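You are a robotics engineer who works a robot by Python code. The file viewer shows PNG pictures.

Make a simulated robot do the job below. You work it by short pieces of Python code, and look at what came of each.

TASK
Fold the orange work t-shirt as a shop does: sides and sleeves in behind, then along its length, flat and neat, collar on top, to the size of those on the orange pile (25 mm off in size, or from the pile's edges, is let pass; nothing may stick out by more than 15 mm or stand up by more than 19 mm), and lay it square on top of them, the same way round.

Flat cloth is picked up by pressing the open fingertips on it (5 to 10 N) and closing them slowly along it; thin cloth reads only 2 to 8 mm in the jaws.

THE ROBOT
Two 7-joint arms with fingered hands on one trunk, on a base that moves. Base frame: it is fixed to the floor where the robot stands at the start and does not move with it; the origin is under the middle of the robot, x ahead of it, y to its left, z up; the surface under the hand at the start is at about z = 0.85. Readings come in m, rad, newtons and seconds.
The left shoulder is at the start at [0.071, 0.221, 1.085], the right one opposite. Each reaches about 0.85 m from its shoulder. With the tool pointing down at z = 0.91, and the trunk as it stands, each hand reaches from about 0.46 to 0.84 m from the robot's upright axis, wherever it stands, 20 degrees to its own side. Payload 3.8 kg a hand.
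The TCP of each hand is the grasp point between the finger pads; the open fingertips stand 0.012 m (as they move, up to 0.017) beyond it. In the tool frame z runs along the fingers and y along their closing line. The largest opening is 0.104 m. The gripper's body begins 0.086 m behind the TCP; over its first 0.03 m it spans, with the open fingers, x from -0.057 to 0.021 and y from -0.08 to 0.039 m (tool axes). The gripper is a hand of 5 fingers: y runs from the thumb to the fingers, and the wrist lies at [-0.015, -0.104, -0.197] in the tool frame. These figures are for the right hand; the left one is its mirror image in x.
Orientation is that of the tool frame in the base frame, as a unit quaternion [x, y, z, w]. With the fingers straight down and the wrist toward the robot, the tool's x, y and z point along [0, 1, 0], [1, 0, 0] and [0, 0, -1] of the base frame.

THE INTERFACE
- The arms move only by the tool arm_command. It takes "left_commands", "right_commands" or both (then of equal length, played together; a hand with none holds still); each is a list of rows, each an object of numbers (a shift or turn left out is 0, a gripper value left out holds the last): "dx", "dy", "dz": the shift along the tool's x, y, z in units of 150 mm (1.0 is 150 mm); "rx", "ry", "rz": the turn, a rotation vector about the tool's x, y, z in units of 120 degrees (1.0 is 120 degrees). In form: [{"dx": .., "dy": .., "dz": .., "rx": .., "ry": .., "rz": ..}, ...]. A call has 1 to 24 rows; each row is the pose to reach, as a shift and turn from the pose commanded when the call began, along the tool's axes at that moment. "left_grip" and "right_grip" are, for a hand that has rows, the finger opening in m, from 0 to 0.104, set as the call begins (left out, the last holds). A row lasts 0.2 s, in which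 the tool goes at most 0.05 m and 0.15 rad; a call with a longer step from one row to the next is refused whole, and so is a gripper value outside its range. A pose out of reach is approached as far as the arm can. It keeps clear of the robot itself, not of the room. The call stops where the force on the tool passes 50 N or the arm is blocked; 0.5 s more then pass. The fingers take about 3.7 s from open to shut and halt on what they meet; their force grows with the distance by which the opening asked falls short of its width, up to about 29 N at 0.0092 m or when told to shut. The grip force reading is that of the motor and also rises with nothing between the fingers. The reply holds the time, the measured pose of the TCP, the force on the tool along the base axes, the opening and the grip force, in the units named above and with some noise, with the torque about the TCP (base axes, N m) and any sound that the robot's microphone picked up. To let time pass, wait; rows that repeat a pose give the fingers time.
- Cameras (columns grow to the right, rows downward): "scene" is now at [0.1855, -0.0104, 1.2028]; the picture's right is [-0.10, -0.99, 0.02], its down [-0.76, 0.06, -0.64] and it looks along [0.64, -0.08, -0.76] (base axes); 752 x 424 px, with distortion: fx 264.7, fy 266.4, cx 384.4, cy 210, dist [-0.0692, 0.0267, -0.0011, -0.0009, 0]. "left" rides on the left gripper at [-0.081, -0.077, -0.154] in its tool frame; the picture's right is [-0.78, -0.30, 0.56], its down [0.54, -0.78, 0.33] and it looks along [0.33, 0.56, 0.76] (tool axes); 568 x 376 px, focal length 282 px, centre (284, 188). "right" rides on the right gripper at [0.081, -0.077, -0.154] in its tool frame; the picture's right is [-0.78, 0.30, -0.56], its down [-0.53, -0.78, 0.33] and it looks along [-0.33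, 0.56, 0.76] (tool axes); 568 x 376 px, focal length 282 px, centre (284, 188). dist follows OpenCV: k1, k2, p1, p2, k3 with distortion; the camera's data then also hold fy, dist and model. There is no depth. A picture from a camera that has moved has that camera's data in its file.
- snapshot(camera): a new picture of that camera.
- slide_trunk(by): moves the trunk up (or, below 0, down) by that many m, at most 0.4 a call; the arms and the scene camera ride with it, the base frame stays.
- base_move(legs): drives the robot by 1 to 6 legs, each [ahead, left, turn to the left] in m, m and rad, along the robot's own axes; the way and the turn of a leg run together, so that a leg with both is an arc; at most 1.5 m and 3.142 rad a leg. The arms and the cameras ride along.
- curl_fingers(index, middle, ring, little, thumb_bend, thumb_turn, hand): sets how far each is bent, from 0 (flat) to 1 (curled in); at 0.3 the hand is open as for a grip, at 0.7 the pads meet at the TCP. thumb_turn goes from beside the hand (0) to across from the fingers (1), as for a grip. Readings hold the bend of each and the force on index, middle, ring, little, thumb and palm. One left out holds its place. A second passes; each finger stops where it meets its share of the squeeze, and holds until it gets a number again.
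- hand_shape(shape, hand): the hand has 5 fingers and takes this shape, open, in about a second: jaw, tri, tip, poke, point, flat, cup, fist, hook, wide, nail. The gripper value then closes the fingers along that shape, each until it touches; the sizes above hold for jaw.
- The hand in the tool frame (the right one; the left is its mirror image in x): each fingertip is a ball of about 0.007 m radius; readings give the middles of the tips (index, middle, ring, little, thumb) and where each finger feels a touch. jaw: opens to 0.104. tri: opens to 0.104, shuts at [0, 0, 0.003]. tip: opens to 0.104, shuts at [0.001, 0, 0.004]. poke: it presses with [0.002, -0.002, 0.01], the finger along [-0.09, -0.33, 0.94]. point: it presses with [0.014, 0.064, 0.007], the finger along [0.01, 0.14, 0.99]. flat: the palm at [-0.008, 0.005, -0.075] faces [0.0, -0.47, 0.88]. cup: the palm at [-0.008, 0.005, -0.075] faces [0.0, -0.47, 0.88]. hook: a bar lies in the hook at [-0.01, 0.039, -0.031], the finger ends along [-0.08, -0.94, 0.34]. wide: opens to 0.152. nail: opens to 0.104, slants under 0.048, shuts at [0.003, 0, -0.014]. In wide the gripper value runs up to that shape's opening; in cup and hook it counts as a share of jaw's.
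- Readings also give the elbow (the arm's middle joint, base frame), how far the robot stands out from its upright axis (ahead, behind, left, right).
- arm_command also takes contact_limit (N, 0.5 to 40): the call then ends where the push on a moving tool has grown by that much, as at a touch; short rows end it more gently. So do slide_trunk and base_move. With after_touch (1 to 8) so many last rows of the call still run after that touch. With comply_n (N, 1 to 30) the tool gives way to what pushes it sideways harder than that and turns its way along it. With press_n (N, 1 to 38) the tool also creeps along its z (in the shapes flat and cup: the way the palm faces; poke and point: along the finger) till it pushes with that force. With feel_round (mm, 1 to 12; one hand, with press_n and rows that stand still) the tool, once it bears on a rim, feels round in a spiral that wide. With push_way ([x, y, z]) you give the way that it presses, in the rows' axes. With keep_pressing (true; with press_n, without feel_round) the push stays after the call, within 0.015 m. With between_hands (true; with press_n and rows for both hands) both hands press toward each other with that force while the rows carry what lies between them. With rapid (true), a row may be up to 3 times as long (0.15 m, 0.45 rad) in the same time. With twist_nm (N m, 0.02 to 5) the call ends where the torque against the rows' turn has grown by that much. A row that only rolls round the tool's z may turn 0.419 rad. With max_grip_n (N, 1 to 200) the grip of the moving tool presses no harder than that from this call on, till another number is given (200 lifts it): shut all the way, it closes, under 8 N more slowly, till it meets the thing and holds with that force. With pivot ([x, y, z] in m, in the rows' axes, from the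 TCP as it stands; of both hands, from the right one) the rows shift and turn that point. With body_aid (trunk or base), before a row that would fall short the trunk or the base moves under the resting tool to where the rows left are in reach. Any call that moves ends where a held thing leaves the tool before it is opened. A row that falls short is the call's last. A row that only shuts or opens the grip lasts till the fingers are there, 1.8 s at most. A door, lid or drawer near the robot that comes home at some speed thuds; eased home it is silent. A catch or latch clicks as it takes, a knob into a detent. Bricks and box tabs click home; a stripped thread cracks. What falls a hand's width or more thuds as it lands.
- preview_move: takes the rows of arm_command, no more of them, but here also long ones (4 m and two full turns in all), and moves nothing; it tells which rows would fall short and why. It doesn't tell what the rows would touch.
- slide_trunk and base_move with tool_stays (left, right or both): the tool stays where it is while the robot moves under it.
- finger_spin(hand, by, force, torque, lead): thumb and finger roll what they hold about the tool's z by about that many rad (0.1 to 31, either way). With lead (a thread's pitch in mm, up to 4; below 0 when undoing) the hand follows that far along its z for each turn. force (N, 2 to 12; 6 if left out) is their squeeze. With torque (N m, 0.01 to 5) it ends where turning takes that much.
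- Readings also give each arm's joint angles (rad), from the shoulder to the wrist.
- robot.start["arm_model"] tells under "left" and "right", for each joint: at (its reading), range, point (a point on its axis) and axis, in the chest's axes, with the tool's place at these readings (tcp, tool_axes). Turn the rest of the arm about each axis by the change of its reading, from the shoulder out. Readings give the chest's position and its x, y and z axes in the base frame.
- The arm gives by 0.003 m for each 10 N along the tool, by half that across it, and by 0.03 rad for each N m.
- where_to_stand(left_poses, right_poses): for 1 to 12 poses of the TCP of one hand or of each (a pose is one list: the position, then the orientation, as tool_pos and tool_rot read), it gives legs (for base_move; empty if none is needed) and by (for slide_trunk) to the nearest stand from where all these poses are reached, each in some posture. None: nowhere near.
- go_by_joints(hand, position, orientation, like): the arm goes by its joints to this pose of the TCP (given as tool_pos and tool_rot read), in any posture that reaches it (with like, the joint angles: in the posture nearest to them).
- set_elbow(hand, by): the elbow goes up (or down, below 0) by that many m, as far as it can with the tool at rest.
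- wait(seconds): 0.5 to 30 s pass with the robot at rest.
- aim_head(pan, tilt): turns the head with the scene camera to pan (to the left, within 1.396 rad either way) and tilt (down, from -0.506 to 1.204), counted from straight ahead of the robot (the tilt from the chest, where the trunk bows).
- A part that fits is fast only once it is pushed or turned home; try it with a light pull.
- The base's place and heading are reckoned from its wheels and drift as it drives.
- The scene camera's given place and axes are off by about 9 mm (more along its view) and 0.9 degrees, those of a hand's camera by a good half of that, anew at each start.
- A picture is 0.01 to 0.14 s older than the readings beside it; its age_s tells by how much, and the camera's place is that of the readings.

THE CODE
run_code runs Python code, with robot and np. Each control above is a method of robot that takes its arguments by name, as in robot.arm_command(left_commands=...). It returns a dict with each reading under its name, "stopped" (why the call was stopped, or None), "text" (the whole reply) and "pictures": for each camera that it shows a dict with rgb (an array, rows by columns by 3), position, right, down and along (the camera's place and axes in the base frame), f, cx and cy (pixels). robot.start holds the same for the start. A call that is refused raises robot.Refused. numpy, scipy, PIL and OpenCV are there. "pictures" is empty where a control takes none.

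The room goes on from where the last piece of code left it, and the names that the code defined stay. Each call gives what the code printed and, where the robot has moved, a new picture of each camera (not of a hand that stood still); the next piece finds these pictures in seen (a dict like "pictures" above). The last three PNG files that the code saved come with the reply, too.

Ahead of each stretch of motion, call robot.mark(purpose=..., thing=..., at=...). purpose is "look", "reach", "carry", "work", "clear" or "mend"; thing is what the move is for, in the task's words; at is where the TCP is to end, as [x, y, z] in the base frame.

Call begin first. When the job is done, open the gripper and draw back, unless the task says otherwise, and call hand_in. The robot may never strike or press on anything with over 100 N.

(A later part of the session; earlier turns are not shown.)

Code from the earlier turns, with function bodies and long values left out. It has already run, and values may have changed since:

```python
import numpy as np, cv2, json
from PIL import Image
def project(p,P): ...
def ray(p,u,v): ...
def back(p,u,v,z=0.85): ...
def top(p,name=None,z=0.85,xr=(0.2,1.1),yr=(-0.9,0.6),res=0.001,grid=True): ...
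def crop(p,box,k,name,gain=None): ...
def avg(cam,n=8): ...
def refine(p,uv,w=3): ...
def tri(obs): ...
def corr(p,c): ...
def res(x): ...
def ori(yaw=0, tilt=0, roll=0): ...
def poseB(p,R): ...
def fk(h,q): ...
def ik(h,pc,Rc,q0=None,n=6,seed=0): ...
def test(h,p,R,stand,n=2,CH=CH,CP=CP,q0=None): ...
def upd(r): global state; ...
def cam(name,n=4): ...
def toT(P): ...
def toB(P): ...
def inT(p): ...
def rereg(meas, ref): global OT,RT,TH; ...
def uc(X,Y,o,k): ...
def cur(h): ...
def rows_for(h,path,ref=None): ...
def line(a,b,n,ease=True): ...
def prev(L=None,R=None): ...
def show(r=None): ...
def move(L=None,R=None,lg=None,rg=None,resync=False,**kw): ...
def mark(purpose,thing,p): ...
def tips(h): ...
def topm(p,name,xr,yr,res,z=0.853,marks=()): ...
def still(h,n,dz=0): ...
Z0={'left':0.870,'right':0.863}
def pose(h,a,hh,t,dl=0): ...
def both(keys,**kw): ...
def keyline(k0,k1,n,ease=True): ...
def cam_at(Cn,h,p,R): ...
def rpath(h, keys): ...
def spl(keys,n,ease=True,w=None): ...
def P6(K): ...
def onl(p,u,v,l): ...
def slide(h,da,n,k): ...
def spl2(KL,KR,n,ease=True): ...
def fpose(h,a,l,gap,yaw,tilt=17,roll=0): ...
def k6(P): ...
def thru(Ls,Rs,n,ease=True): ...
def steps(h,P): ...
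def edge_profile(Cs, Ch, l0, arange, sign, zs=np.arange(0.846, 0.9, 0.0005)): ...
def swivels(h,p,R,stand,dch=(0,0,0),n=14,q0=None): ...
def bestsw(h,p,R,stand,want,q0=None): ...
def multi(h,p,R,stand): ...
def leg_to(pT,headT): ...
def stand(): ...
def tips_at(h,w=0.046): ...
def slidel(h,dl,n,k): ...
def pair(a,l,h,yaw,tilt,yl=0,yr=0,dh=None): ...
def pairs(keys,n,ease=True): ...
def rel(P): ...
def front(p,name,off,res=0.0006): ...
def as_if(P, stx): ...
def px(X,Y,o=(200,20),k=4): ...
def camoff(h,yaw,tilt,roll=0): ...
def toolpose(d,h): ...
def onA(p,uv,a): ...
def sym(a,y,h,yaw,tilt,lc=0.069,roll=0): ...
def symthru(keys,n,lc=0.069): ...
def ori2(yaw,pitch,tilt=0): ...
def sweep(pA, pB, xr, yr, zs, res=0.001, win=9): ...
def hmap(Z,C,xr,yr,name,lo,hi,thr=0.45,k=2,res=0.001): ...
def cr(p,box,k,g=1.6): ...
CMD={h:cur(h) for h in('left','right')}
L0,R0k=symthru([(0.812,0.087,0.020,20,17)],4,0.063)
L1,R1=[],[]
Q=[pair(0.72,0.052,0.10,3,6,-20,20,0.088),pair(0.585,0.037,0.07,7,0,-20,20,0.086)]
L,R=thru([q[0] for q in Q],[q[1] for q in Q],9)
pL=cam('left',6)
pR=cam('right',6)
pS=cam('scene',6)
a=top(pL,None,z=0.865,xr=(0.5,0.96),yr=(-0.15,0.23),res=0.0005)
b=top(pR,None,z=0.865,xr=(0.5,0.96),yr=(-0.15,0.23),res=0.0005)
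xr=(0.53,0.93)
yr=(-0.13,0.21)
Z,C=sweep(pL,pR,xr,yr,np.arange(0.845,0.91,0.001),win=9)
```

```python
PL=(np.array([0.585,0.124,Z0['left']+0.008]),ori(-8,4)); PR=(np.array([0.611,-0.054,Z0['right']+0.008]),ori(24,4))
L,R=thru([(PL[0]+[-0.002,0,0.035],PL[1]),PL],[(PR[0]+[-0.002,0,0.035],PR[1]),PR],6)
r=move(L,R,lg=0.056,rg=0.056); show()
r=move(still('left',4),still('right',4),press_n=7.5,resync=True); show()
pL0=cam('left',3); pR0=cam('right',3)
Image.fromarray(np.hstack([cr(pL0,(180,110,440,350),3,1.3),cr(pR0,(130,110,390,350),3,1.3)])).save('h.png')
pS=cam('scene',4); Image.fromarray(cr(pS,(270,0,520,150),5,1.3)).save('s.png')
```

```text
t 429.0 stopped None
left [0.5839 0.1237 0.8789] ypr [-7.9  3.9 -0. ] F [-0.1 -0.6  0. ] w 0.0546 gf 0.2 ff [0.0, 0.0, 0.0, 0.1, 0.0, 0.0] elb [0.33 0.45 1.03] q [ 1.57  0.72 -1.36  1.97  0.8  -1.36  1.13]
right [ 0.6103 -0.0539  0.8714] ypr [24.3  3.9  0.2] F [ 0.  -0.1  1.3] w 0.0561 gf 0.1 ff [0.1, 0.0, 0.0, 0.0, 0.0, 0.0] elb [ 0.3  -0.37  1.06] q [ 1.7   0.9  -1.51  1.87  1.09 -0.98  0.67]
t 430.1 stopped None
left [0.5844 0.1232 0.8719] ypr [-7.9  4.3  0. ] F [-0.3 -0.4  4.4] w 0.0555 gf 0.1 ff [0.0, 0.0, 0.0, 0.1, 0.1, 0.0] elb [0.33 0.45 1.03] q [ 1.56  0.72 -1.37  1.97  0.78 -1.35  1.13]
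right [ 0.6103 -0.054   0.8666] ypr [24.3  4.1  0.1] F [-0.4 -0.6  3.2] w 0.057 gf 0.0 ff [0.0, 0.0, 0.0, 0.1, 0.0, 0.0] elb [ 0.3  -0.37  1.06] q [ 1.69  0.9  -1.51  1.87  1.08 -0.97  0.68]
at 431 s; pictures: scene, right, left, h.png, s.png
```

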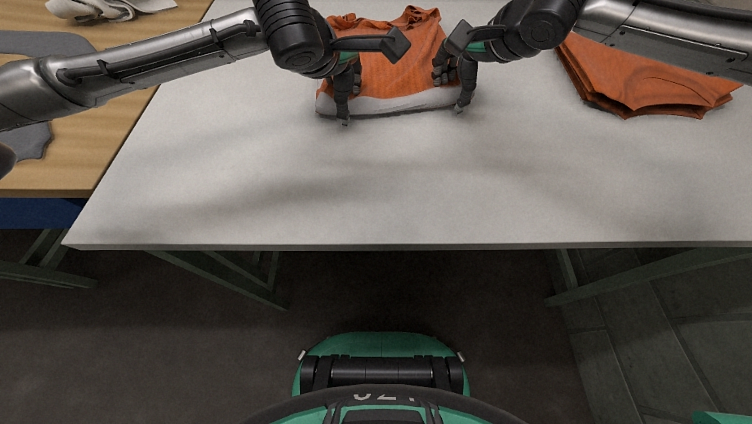

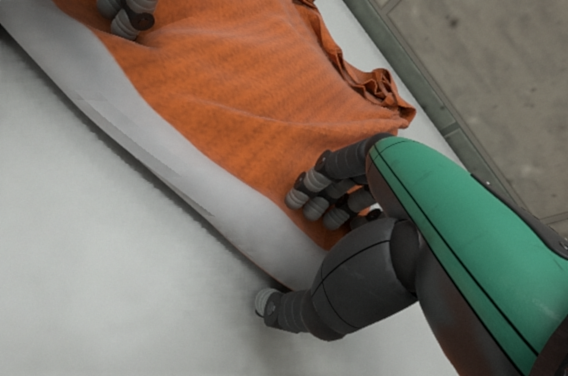

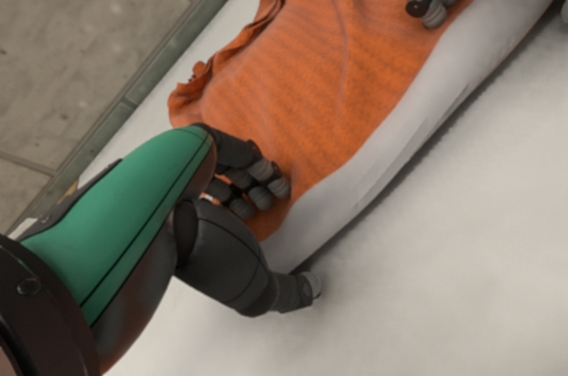

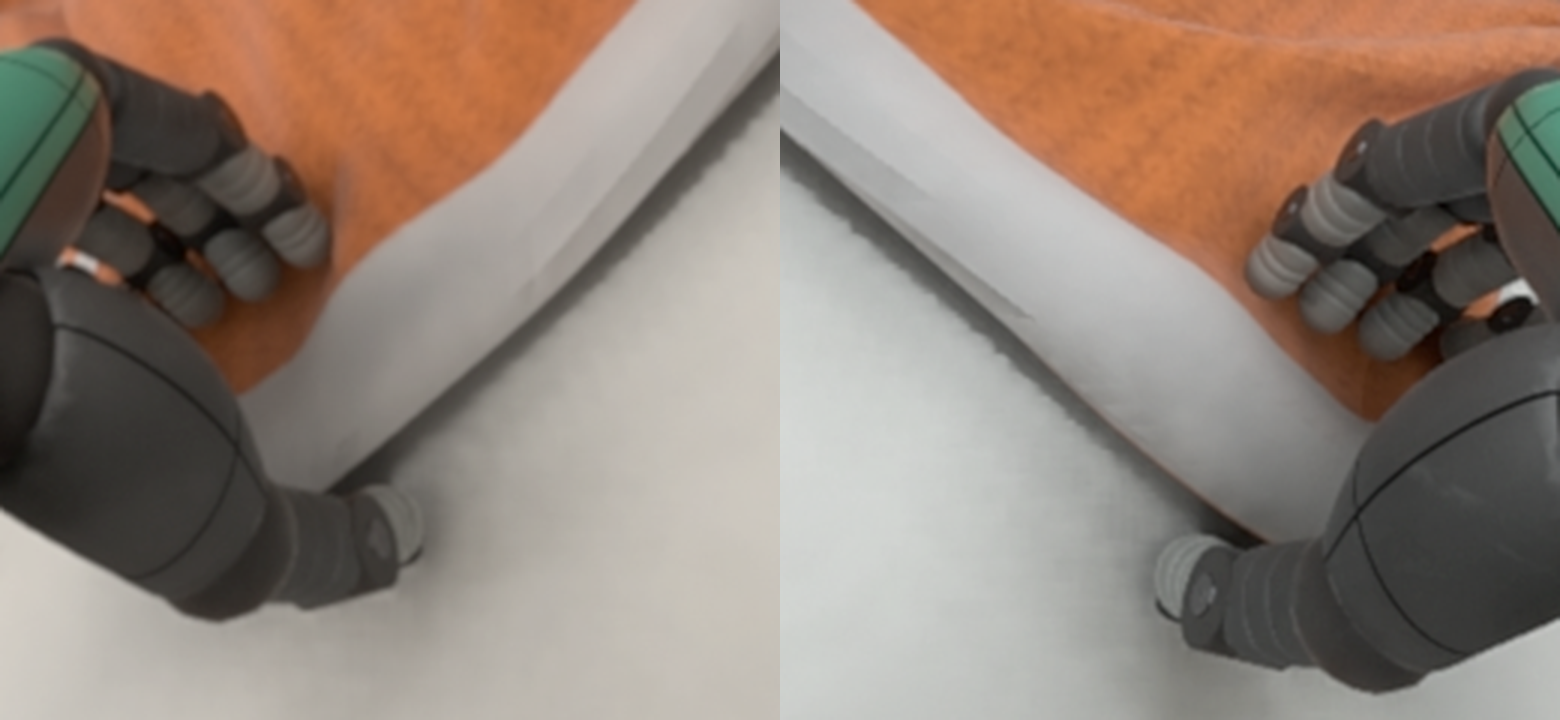

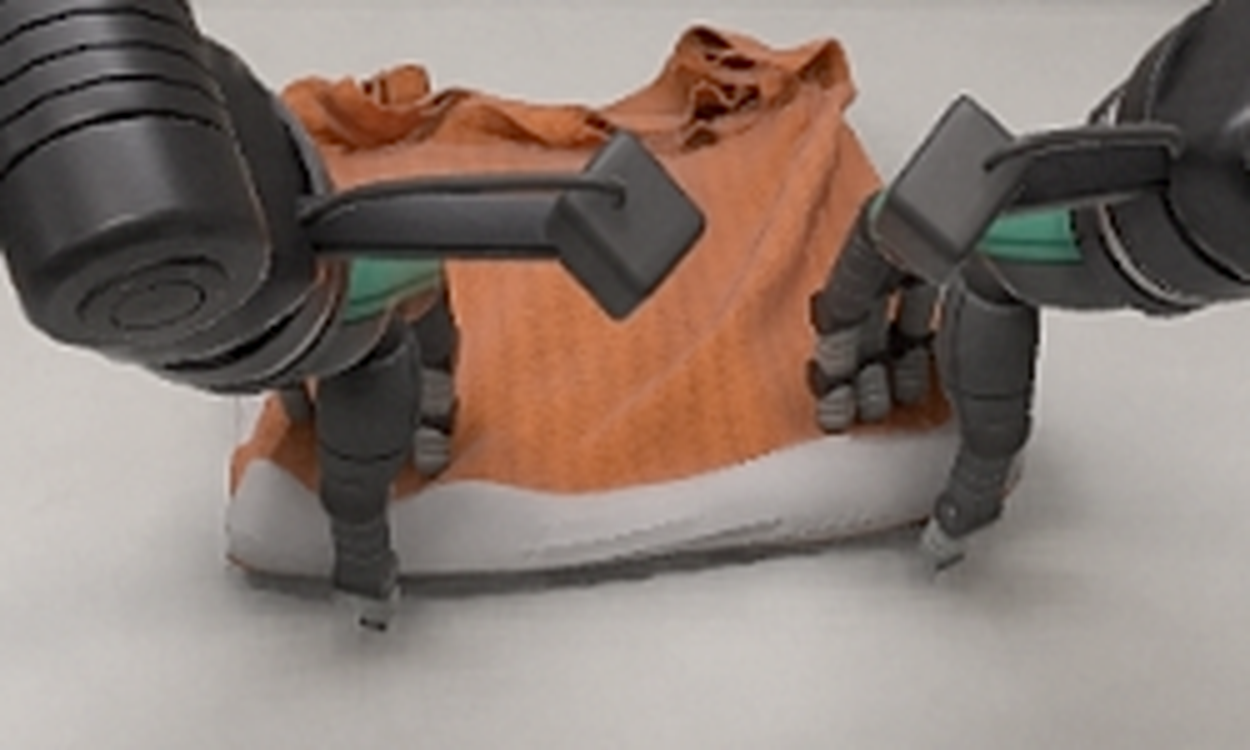

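```python
mark('work','fold end of the orange work t-shirt',CMD['left'][0])
r=move(still('left',2),still('right',2),press_n=7.5,resync=True); show()
u=np.array([-np.sin(np.radians(8)),np.cos(np.radians(8)),0])
f=[min(1,(i+1)/10) for i in range(12)]
L=[(CMD['left'][0]-u*0.006*s,CMD['left'][1]) for s in f]; R=[(CMD['right'][0]+u*0.006*s,CMD['right'][1]) for s in f]
r=move(L,R,lg=0,rg=0,press_n=7.5,resync=True); show()
pL=cam('left',4); pR=cam('right',4)
Image.fromarray(np.hstack([cr(pL,(180,110,440,350),3,1.3),cr(pR,(130,110,390,350),3,1.3)])).save('h.png')
pS=cam('scene',4); Image.fromarray(cr(pS,(270,0,520,150),5,1.3)).save('s.png')
```

```text
t 432.3 stopped None
left [0.5844 0.1233 0.8715] ypr [-7.9  4.6 -0.1] F [-0.3  0.2  5.4] w 0.0561 gf 0.0 ff [0.0, 0.1, 0.0, 0.0, 0.0, 0.0] elb [0.33 0.45 1.03] q [ 1.56  0.72 -1.37  1.97  0.77 -1.35  1.14]
right [ 0.6111 -0.0532  0.8657] ypr [24.2  4.4  0. ] F [-0.2 -1.2  5.9] w 0.0567 gf 0.1 ff [0.0, 0.1, 0.0, 0.0, 0.0, 0.0] elb [ 0.3  -0.37  1.06] q [ 1.68  0.9  -1.51  1.87  1.07 -0.96  0.68]
t 437.5 stopped None
left [0.5854 0.1185 0.873 ] ypr [-7.7  4.4  0. ] F [-0.6  1.1  7.9] w 0.0063 gf 29.1 ff [0.1, 0.0, 0.0, 0.1, 0.1, 0.0] elb [0.34 0.45 1.03] q [ 1.56  0.7  -1.37  1.96  0.78 -1.36  1.14]
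right [ 0.6097 -0.0481  0.8675] ypr [23.9  4.5 -0.1] F [ 0.9 -1.5  7.6] w 0.0024 gf 29.0 ff [0.1, 0.0, 0.0, 0.0, 0.0, 0.0] elb [ 0.3  -0.37  1.06] q [ 1.68  0.88 -1.51  1.87  1.05 -0.98  0.7 ]
at 438 s; pictures: scene, right, left, h.png, s.png
```

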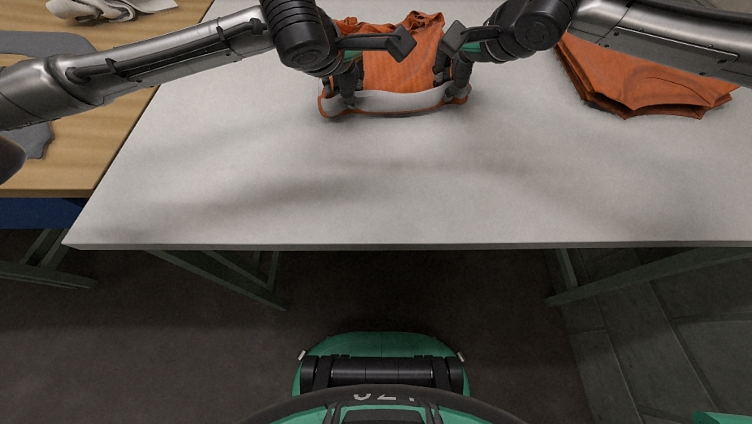

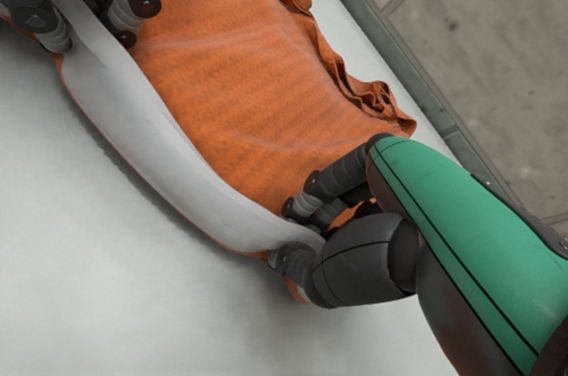

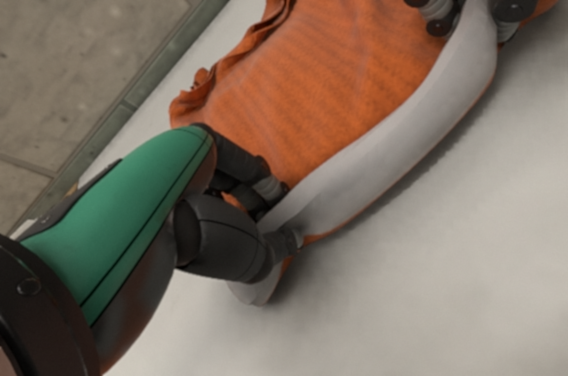

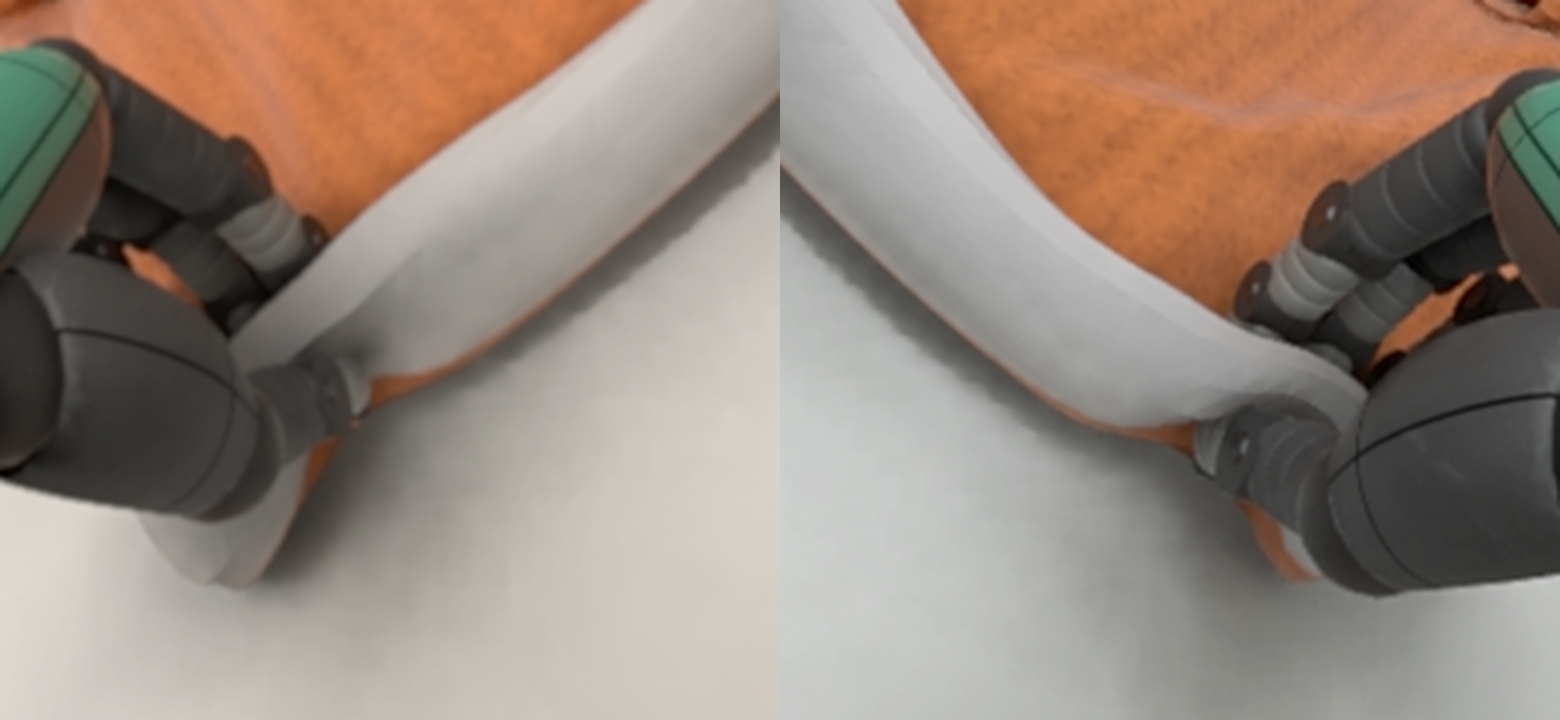

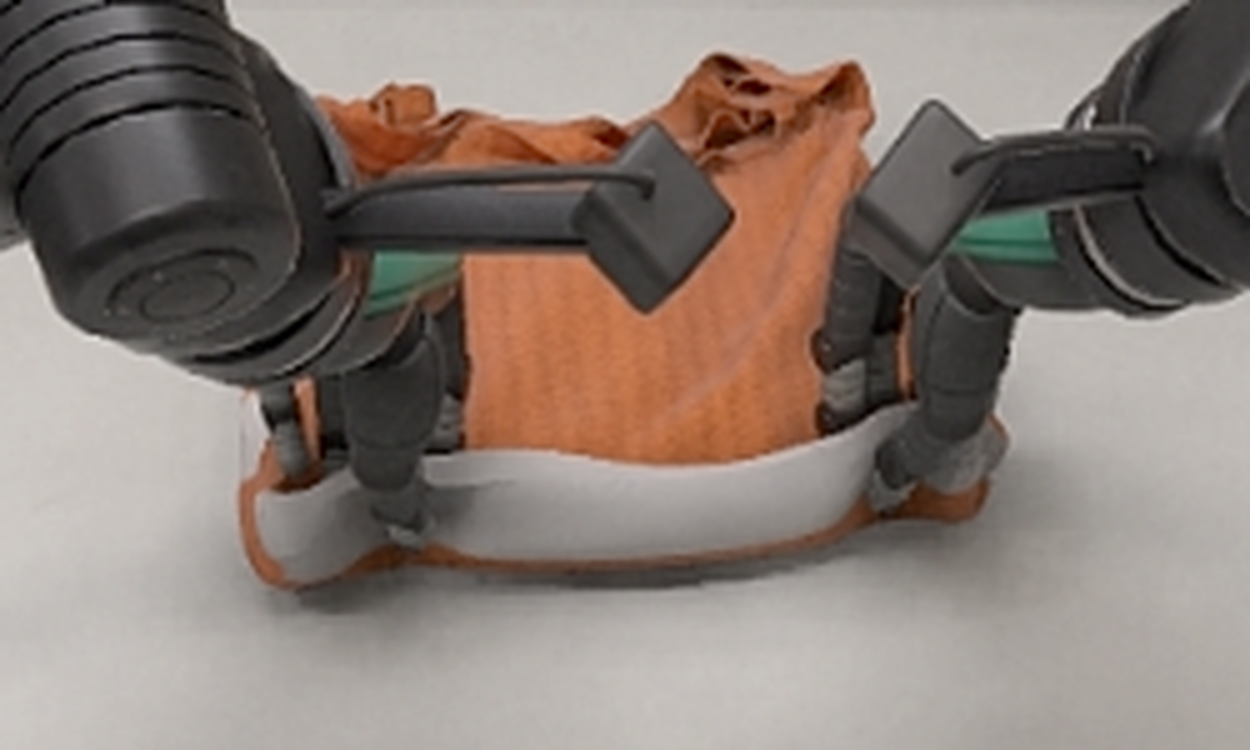

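```python
mark('carry','orange work t-shirt',[0.90,-0.39,0.92])
pl,pr=CMD['left'][0].copy(),CMD['right'][0].copy()
dh=np.linalg.norm((pl-pr)[:2])/2; c=(pl+pr)/2; yw=np.degrees(np.arctan2(pr[0]-pl[0],pl[1]-pr[1])); print(dh,c,yw)
DHP=dh+0.001
def PP(a,l,h,yaw,tilt): return pair(a,l,h,yaw,tilt,-16,16,DHP)
Q=[PP(c[0]+0.001,c[1],0.04,8.2,6),PP(c[0]+0.015,c[1]+0.002,0.13,8,12),PP(c[0]+0.035,c[1]+0.005,0.215,7,18)]
L,R=thru([q[0] for q in Q],[q[1] for q in Q],11)
print(steps('left',L),prev(L,R)[:60])
r=move(L,R); show()
pL=cam('left',4); pR=cam('right',4); pS=cam('scene',6)
Image.fromarray(np.hstack([pL['rgb'],pR['rgb']])).resize((568*3,376*3//2),Image.BICUBIC).save('h.png')
Image.fromarray(cr(pS,(270,0,520,150),5,1.3)).save('s.png')
```

```text
0.08421241001182662 [0.59753598 0.03518998 0.87025   ] 8.3132111038153
(np.float64(0.024), 0.03) every row is in reach
left fingertips at the last pose, as n
t 440.5 stopped None
left [0.6243 0.1245 1.0802] ypr [-9.4 17.8 -0.2] F [ 0.  -0.3 -0.8] w 0.0063 gf 29.1 ff [0.0, 0.1, 0.0, 0.0, 0.0, 0.1] elb [0.35 0.44 1.1 ] q [ 1.84  0.66 -1.16  1.86  0.92 -1.44  0.96]
right [ 0.6454 -0.0432  1.074 ] ypr [23.2 17.6  0.1] F [-0.4  0.2  0.1] w 0.0018 gf 29.4 ff [0.0, 0.1, 0.0, 0.0, 0.0, 0.0] elb [ 0.31 -0.36  1.12] q [ 1.92  0.84 -1.3   1.78  1.23 -1.1   0.6 ]
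at 441 s; pictures: scene, right, left, h.png, s.png
```

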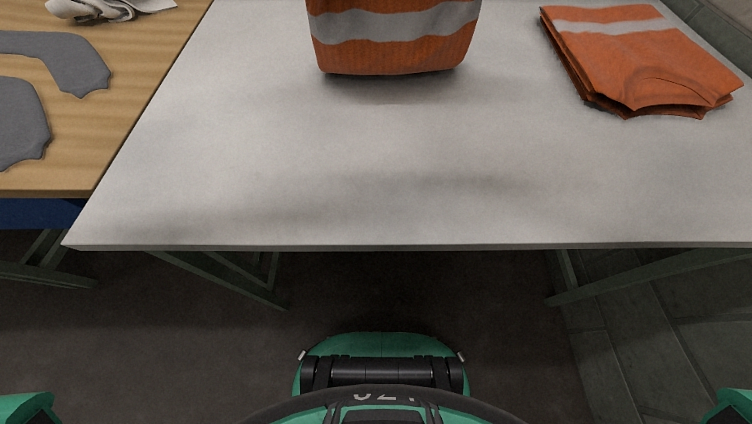

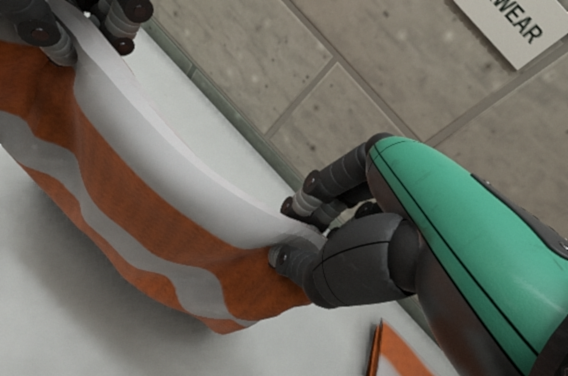

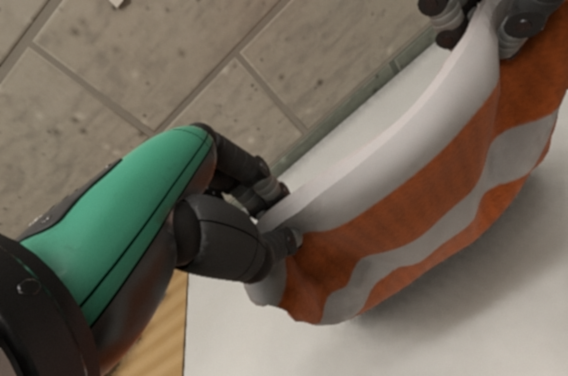

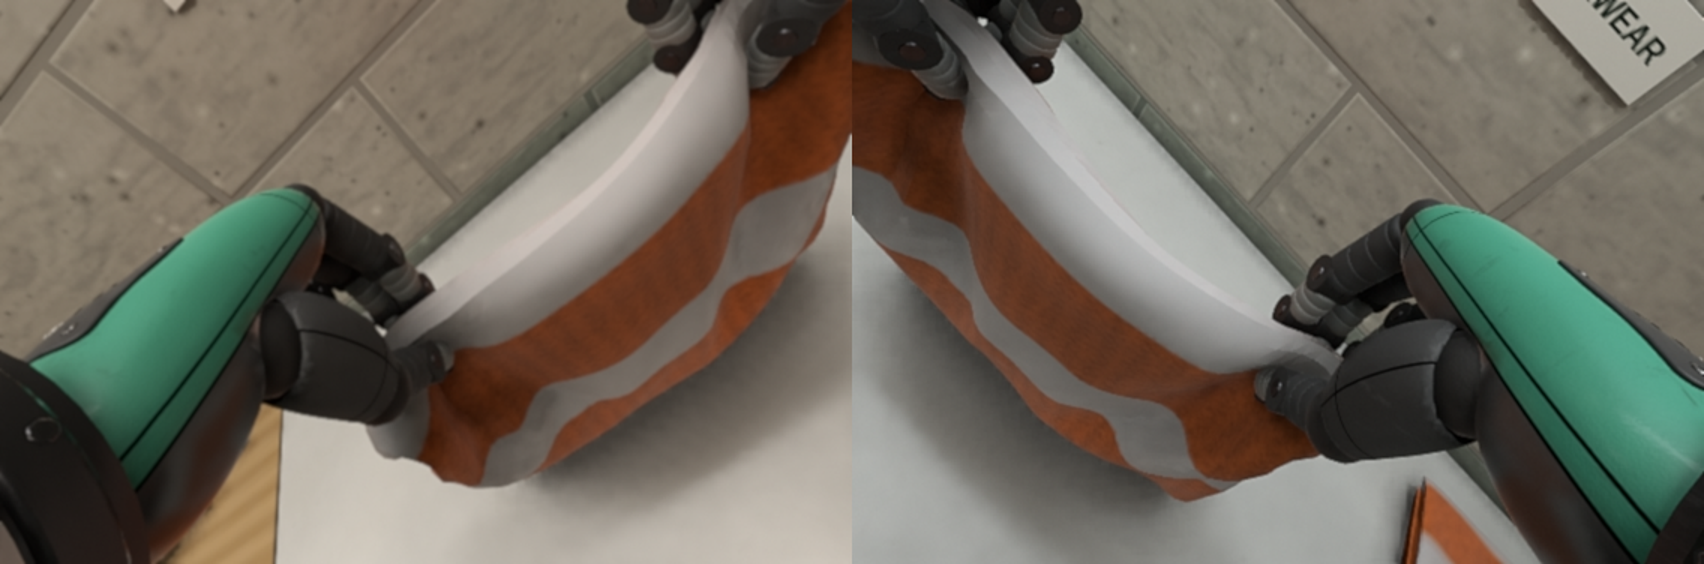

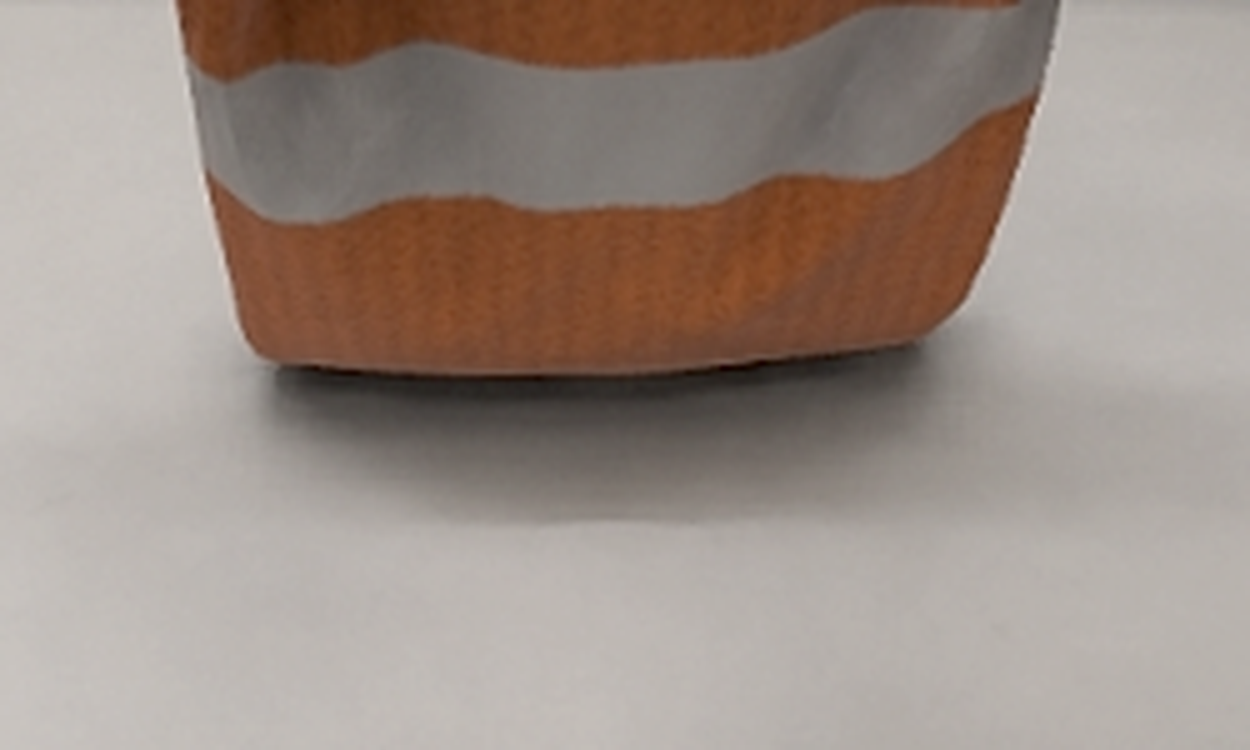

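```python
for z in (0.865,0.88): print(z,back(pS,319,68,z).round(3),back(pS,463,60,z).round(3))
print(onA(pS,(311,34),0.64).round(3),onA(pS,(477,19),0.67).round(3))
Q=[PP(0.638,0.043,0.25,6,20),PP(0.640,0.045,0.285,5,22)]
L,R=thru([q[0] for q in Q],[q[1] for q in Q],5)
print(steps('left',L),prev(L,R)[:60])
r=move(L,R); show()
pL=cam('left',4); pR=cam('right',4); pS=cam('scene',6)
Image.fromarray(np.hstack([pL['rgb'],pR['rgb']])).resize((568*3,376*3//2),Image.BICUBIC).save('h.png')
Image.fromarray(cr(pS,(270,0,520,150),5,1.3)).save('s.png')
```

```text
0.865 [0.687 0.185 0.865] [ 0.72  -0.107  0.865]
0.88 [0.664 0.179 0.88 ] [ 0.696 -0.099  0.88 ]
[0.64  0.174 0.954] [ 0.67  -0.096  0.966]
(np.float64(0.019), 0.019) every row is in reach
left fingertips at the last pose, as n
t 443.6 stopped None
left [0.6327 0.1293 1.1546] ypr [-10.9  21.7   0.1] F [-0.1 -0.7 -0.9] w 0.0063 gf 28.9 ff [0.0, 0.0, 0.0, 0.0, 0.1, 0.0] elb [0.35 0.43 1.13] q [ 1.93  0.62 -1.1   1.75  0.98 -1.45  0.85]
right [ 0.647  -0.0398  1.1475] ypr [20.8 22.1  0.1] F [-0.4 -0.   0.5] w 0.0015 gf 29.4 ff [0.0, 0.0, 0.1, 0.0, 0.0, 0.1] elb [ 0.31 -0.35  1.14] q [ 2.03  0.79 -1.26  1.71  1.23 -1.16  0.63]
at 444 s; pictures: scene, right, left, h.png, s.png
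```

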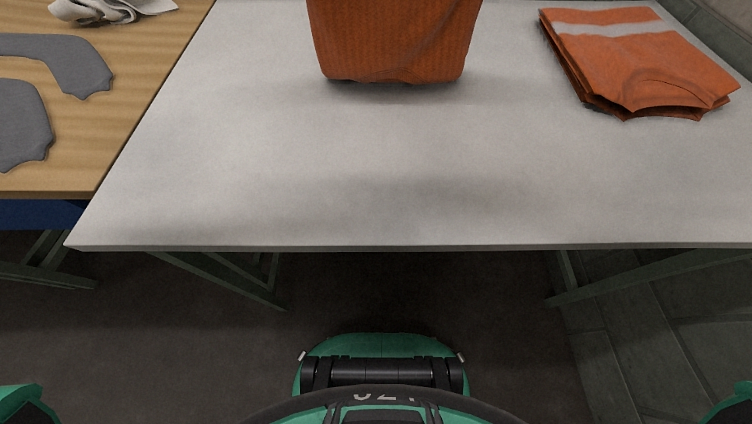

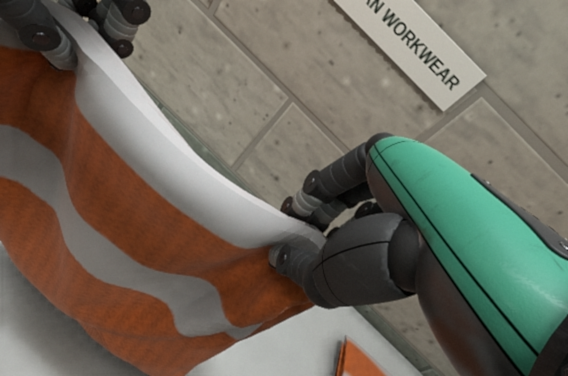

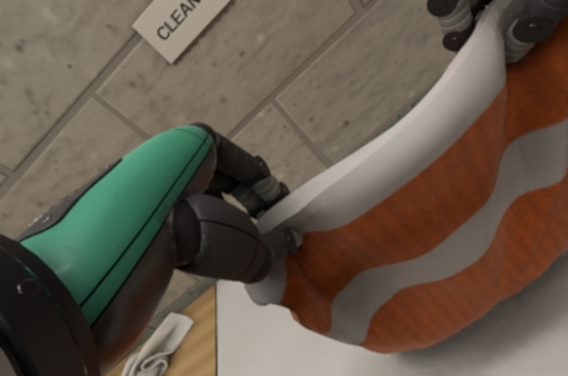

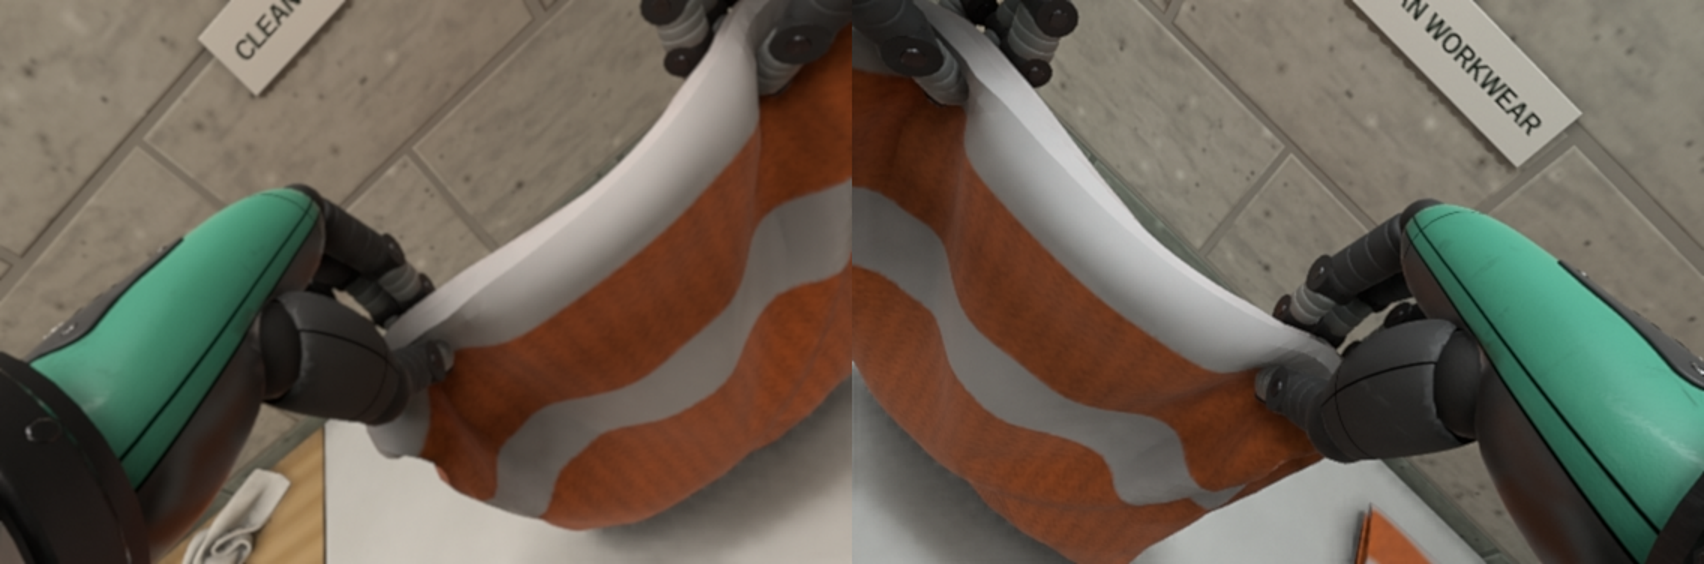

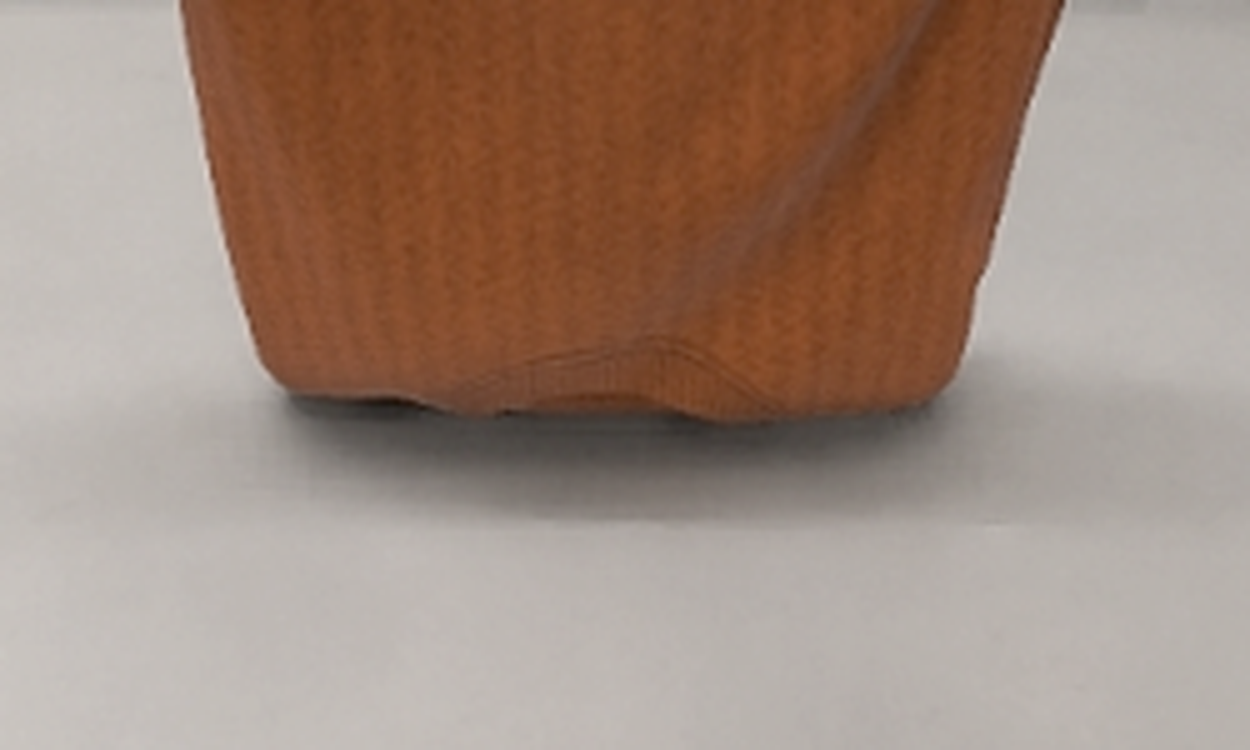

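```python
for z in (0.865,0.88): print(z,back(pS,321.5,71,z).round(3),back(pS,463.5,69,z).round(3))
Q=[PP(0.632,0.04,0.325,3,24),PP(0.615,0.02,0.362,-1,26)]
L,R=thru([q[0] for q in Q],[q[1] for q in Q],6)
print(steps('left',L),prev(L,R)[:60])
r=move(L,R); show()
pL=cam('left',4); pR=cam('right',4); pS=cam('scene',6)
Image.fromarray(np.hstack([pL['rgb'],pR['rgb']])).resize((568*3,376*3//2),Image.BICUBIC).save('h.png')
Image.fromarray(cr(pS,(270,0,520,150),5,1.3)).save('s.png')
```

```text
0.865 [0.683 0.18  0.865] [ 0.696 -0.105  0.865]
0.88 [0.661 0.175 0.88 ] [ 0.672 -0.098  0.88 ]
(np.float64(0.017), 0.027) every row is in reach
left fingertips at the last pose, as n
t 445.7 stopped None
left [0.6168 0.1042 1.2311] ypr [-16.9  25.8  -0.2] F [-0.1 -0.6 -1.1] w 0.006 gf 29.0 ff [0.0, 0.0, 0.0, 0.0, 0.0, 0.1] elb [0.35 0.41 1.16] q [ 2.04  0.54 -1.03  1.65  1.06 -1.44  0.75]
right [ 0.6128 -0.0648  1.2248] ypr [15.  25.8 -0.2] F [-0.9 -0.   0.2] w 0.0015 gf 29.2 ff [0.0, 0.0, 0.1, 0.1, 0.0, 0.0] elb [ 0.29 -0.35  1.17] q [ 2.18  0.82 -1.22  1.74  1.25 -1.3   0.7 ]
at 447 s; pictures: scene, right, left, h.png, s.png
```

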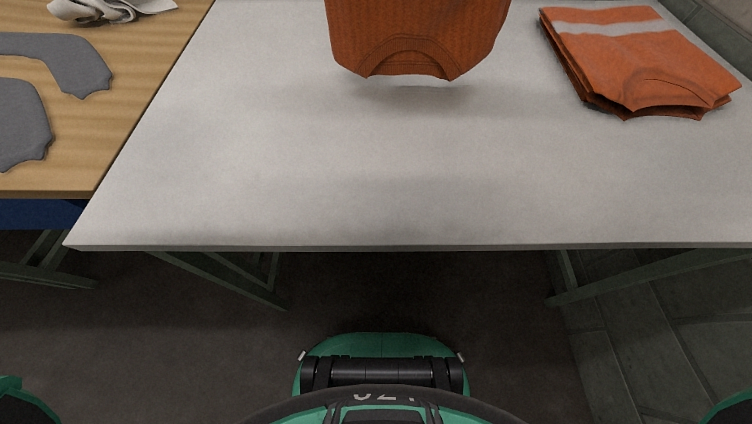

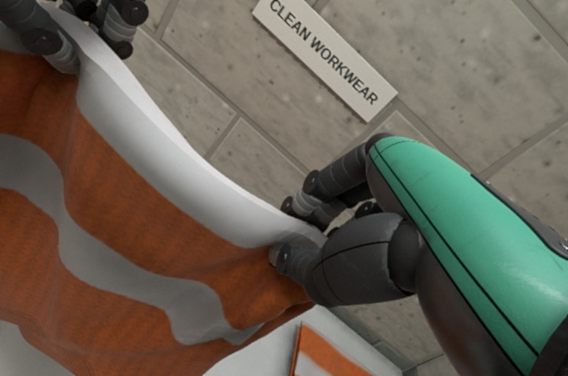

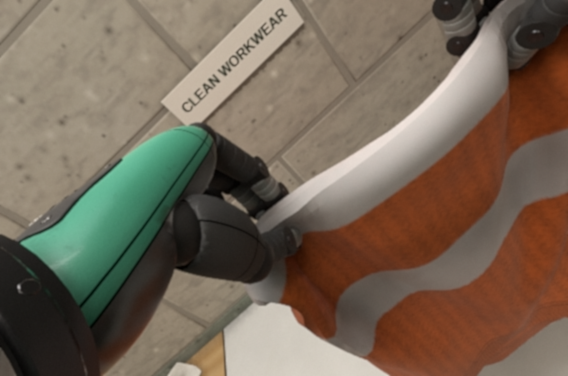

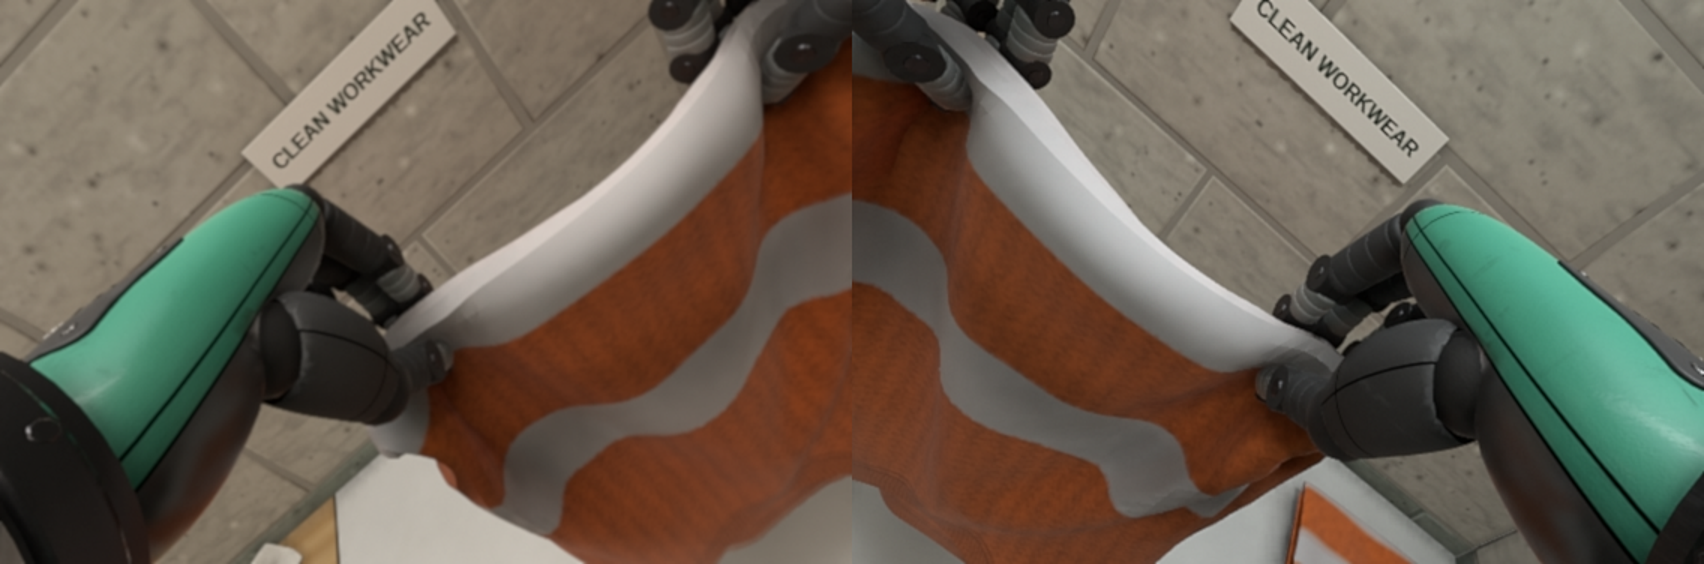

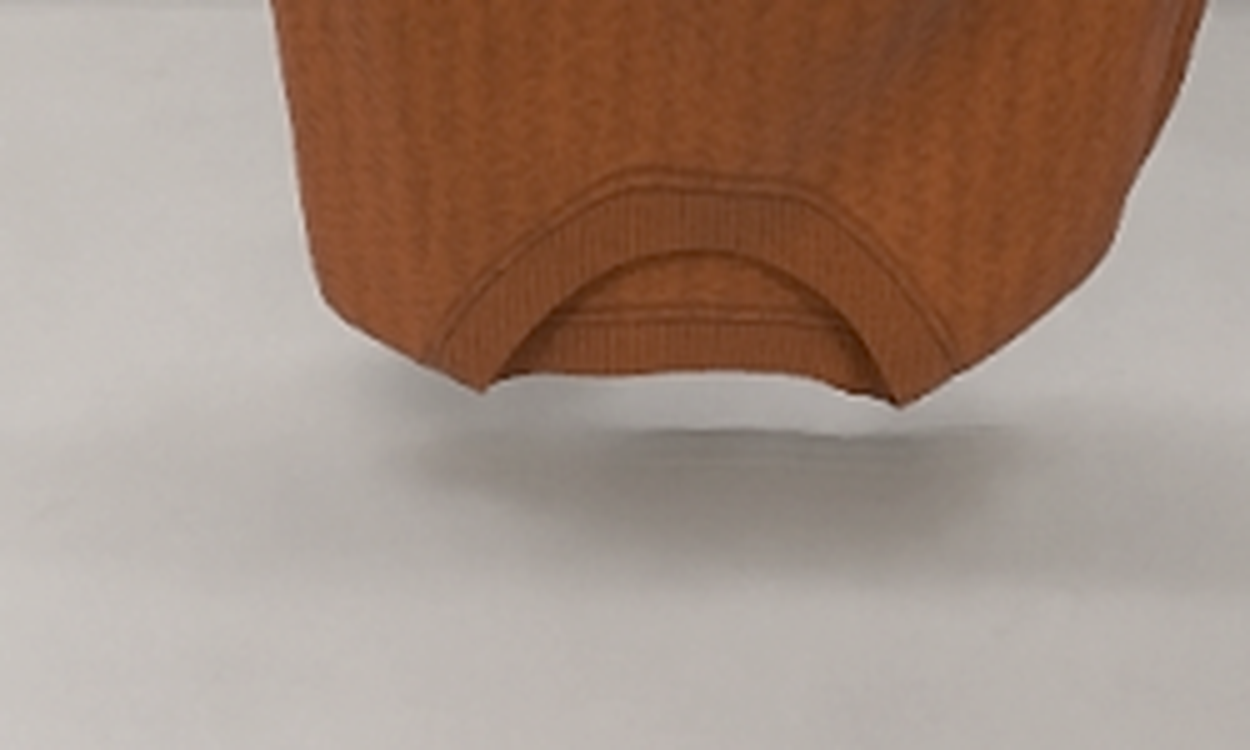

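```python
pS=cam('scene',10)
o=(270,0)
def pq(X,Y): return (o[0]+X/5-0.4,o[1]+Y/5-0.4)
for a in (0.57,0.59,0.61,0.63):
    tl=onA(pS,pq(484,393),a); tr=onA(pS,pq(900,408),a); sl=onA(pS,pq(322,297),a); sr=onA(pS,pq(1106,258),a)
    print(a,tl.round(3),tr.round(3),round(np.linalg.norm(tl-tr),3),sl.round(3),sr.round(3))
print(CMD['left'][0],CMD['right'][0],stand())
top(pS,'s.png',z=0.88,xr=(0.5,1.0),yr=(-0.72,-0.25),res=0.0005)
Image.fromarray(cr(pS,(525,0,752,140),6,1.3)).save('c.png')
```

```text
0.57 [0.57  0.085 0.927] [ 0.57  -0.047  0.924] 0.131 [0.57  0.131 0.958] [ 0.57  -0.096  0.973]
0.59 [0.59  0.086 0.913] [ 0.59  -0.052  0.909] 0.138 [0.59  0.134 0.945] [ 0.59  -0.104  0.962]
0.61 [0.61  0.087 0.899] [ 0.61  -0.058  0.895] 0.145 [0.61  0.138 0.933] [ 0.61  -0.112  0.95 ]
0.63 [0.63  0.088 0.885] [ 0.63  -0.064  0.881] 0.152 [0.63  0.142 0.921] [ 0.63  -0.121  0.939]
[0.61648716 0.10519943 1.232     ] [ 0.61351284 -0.06519943  1.225     ] (0.020431566663692818, 0.06372320067657083, -0.220689030590299)
at 447 s; pictures: s.png, c.png
```

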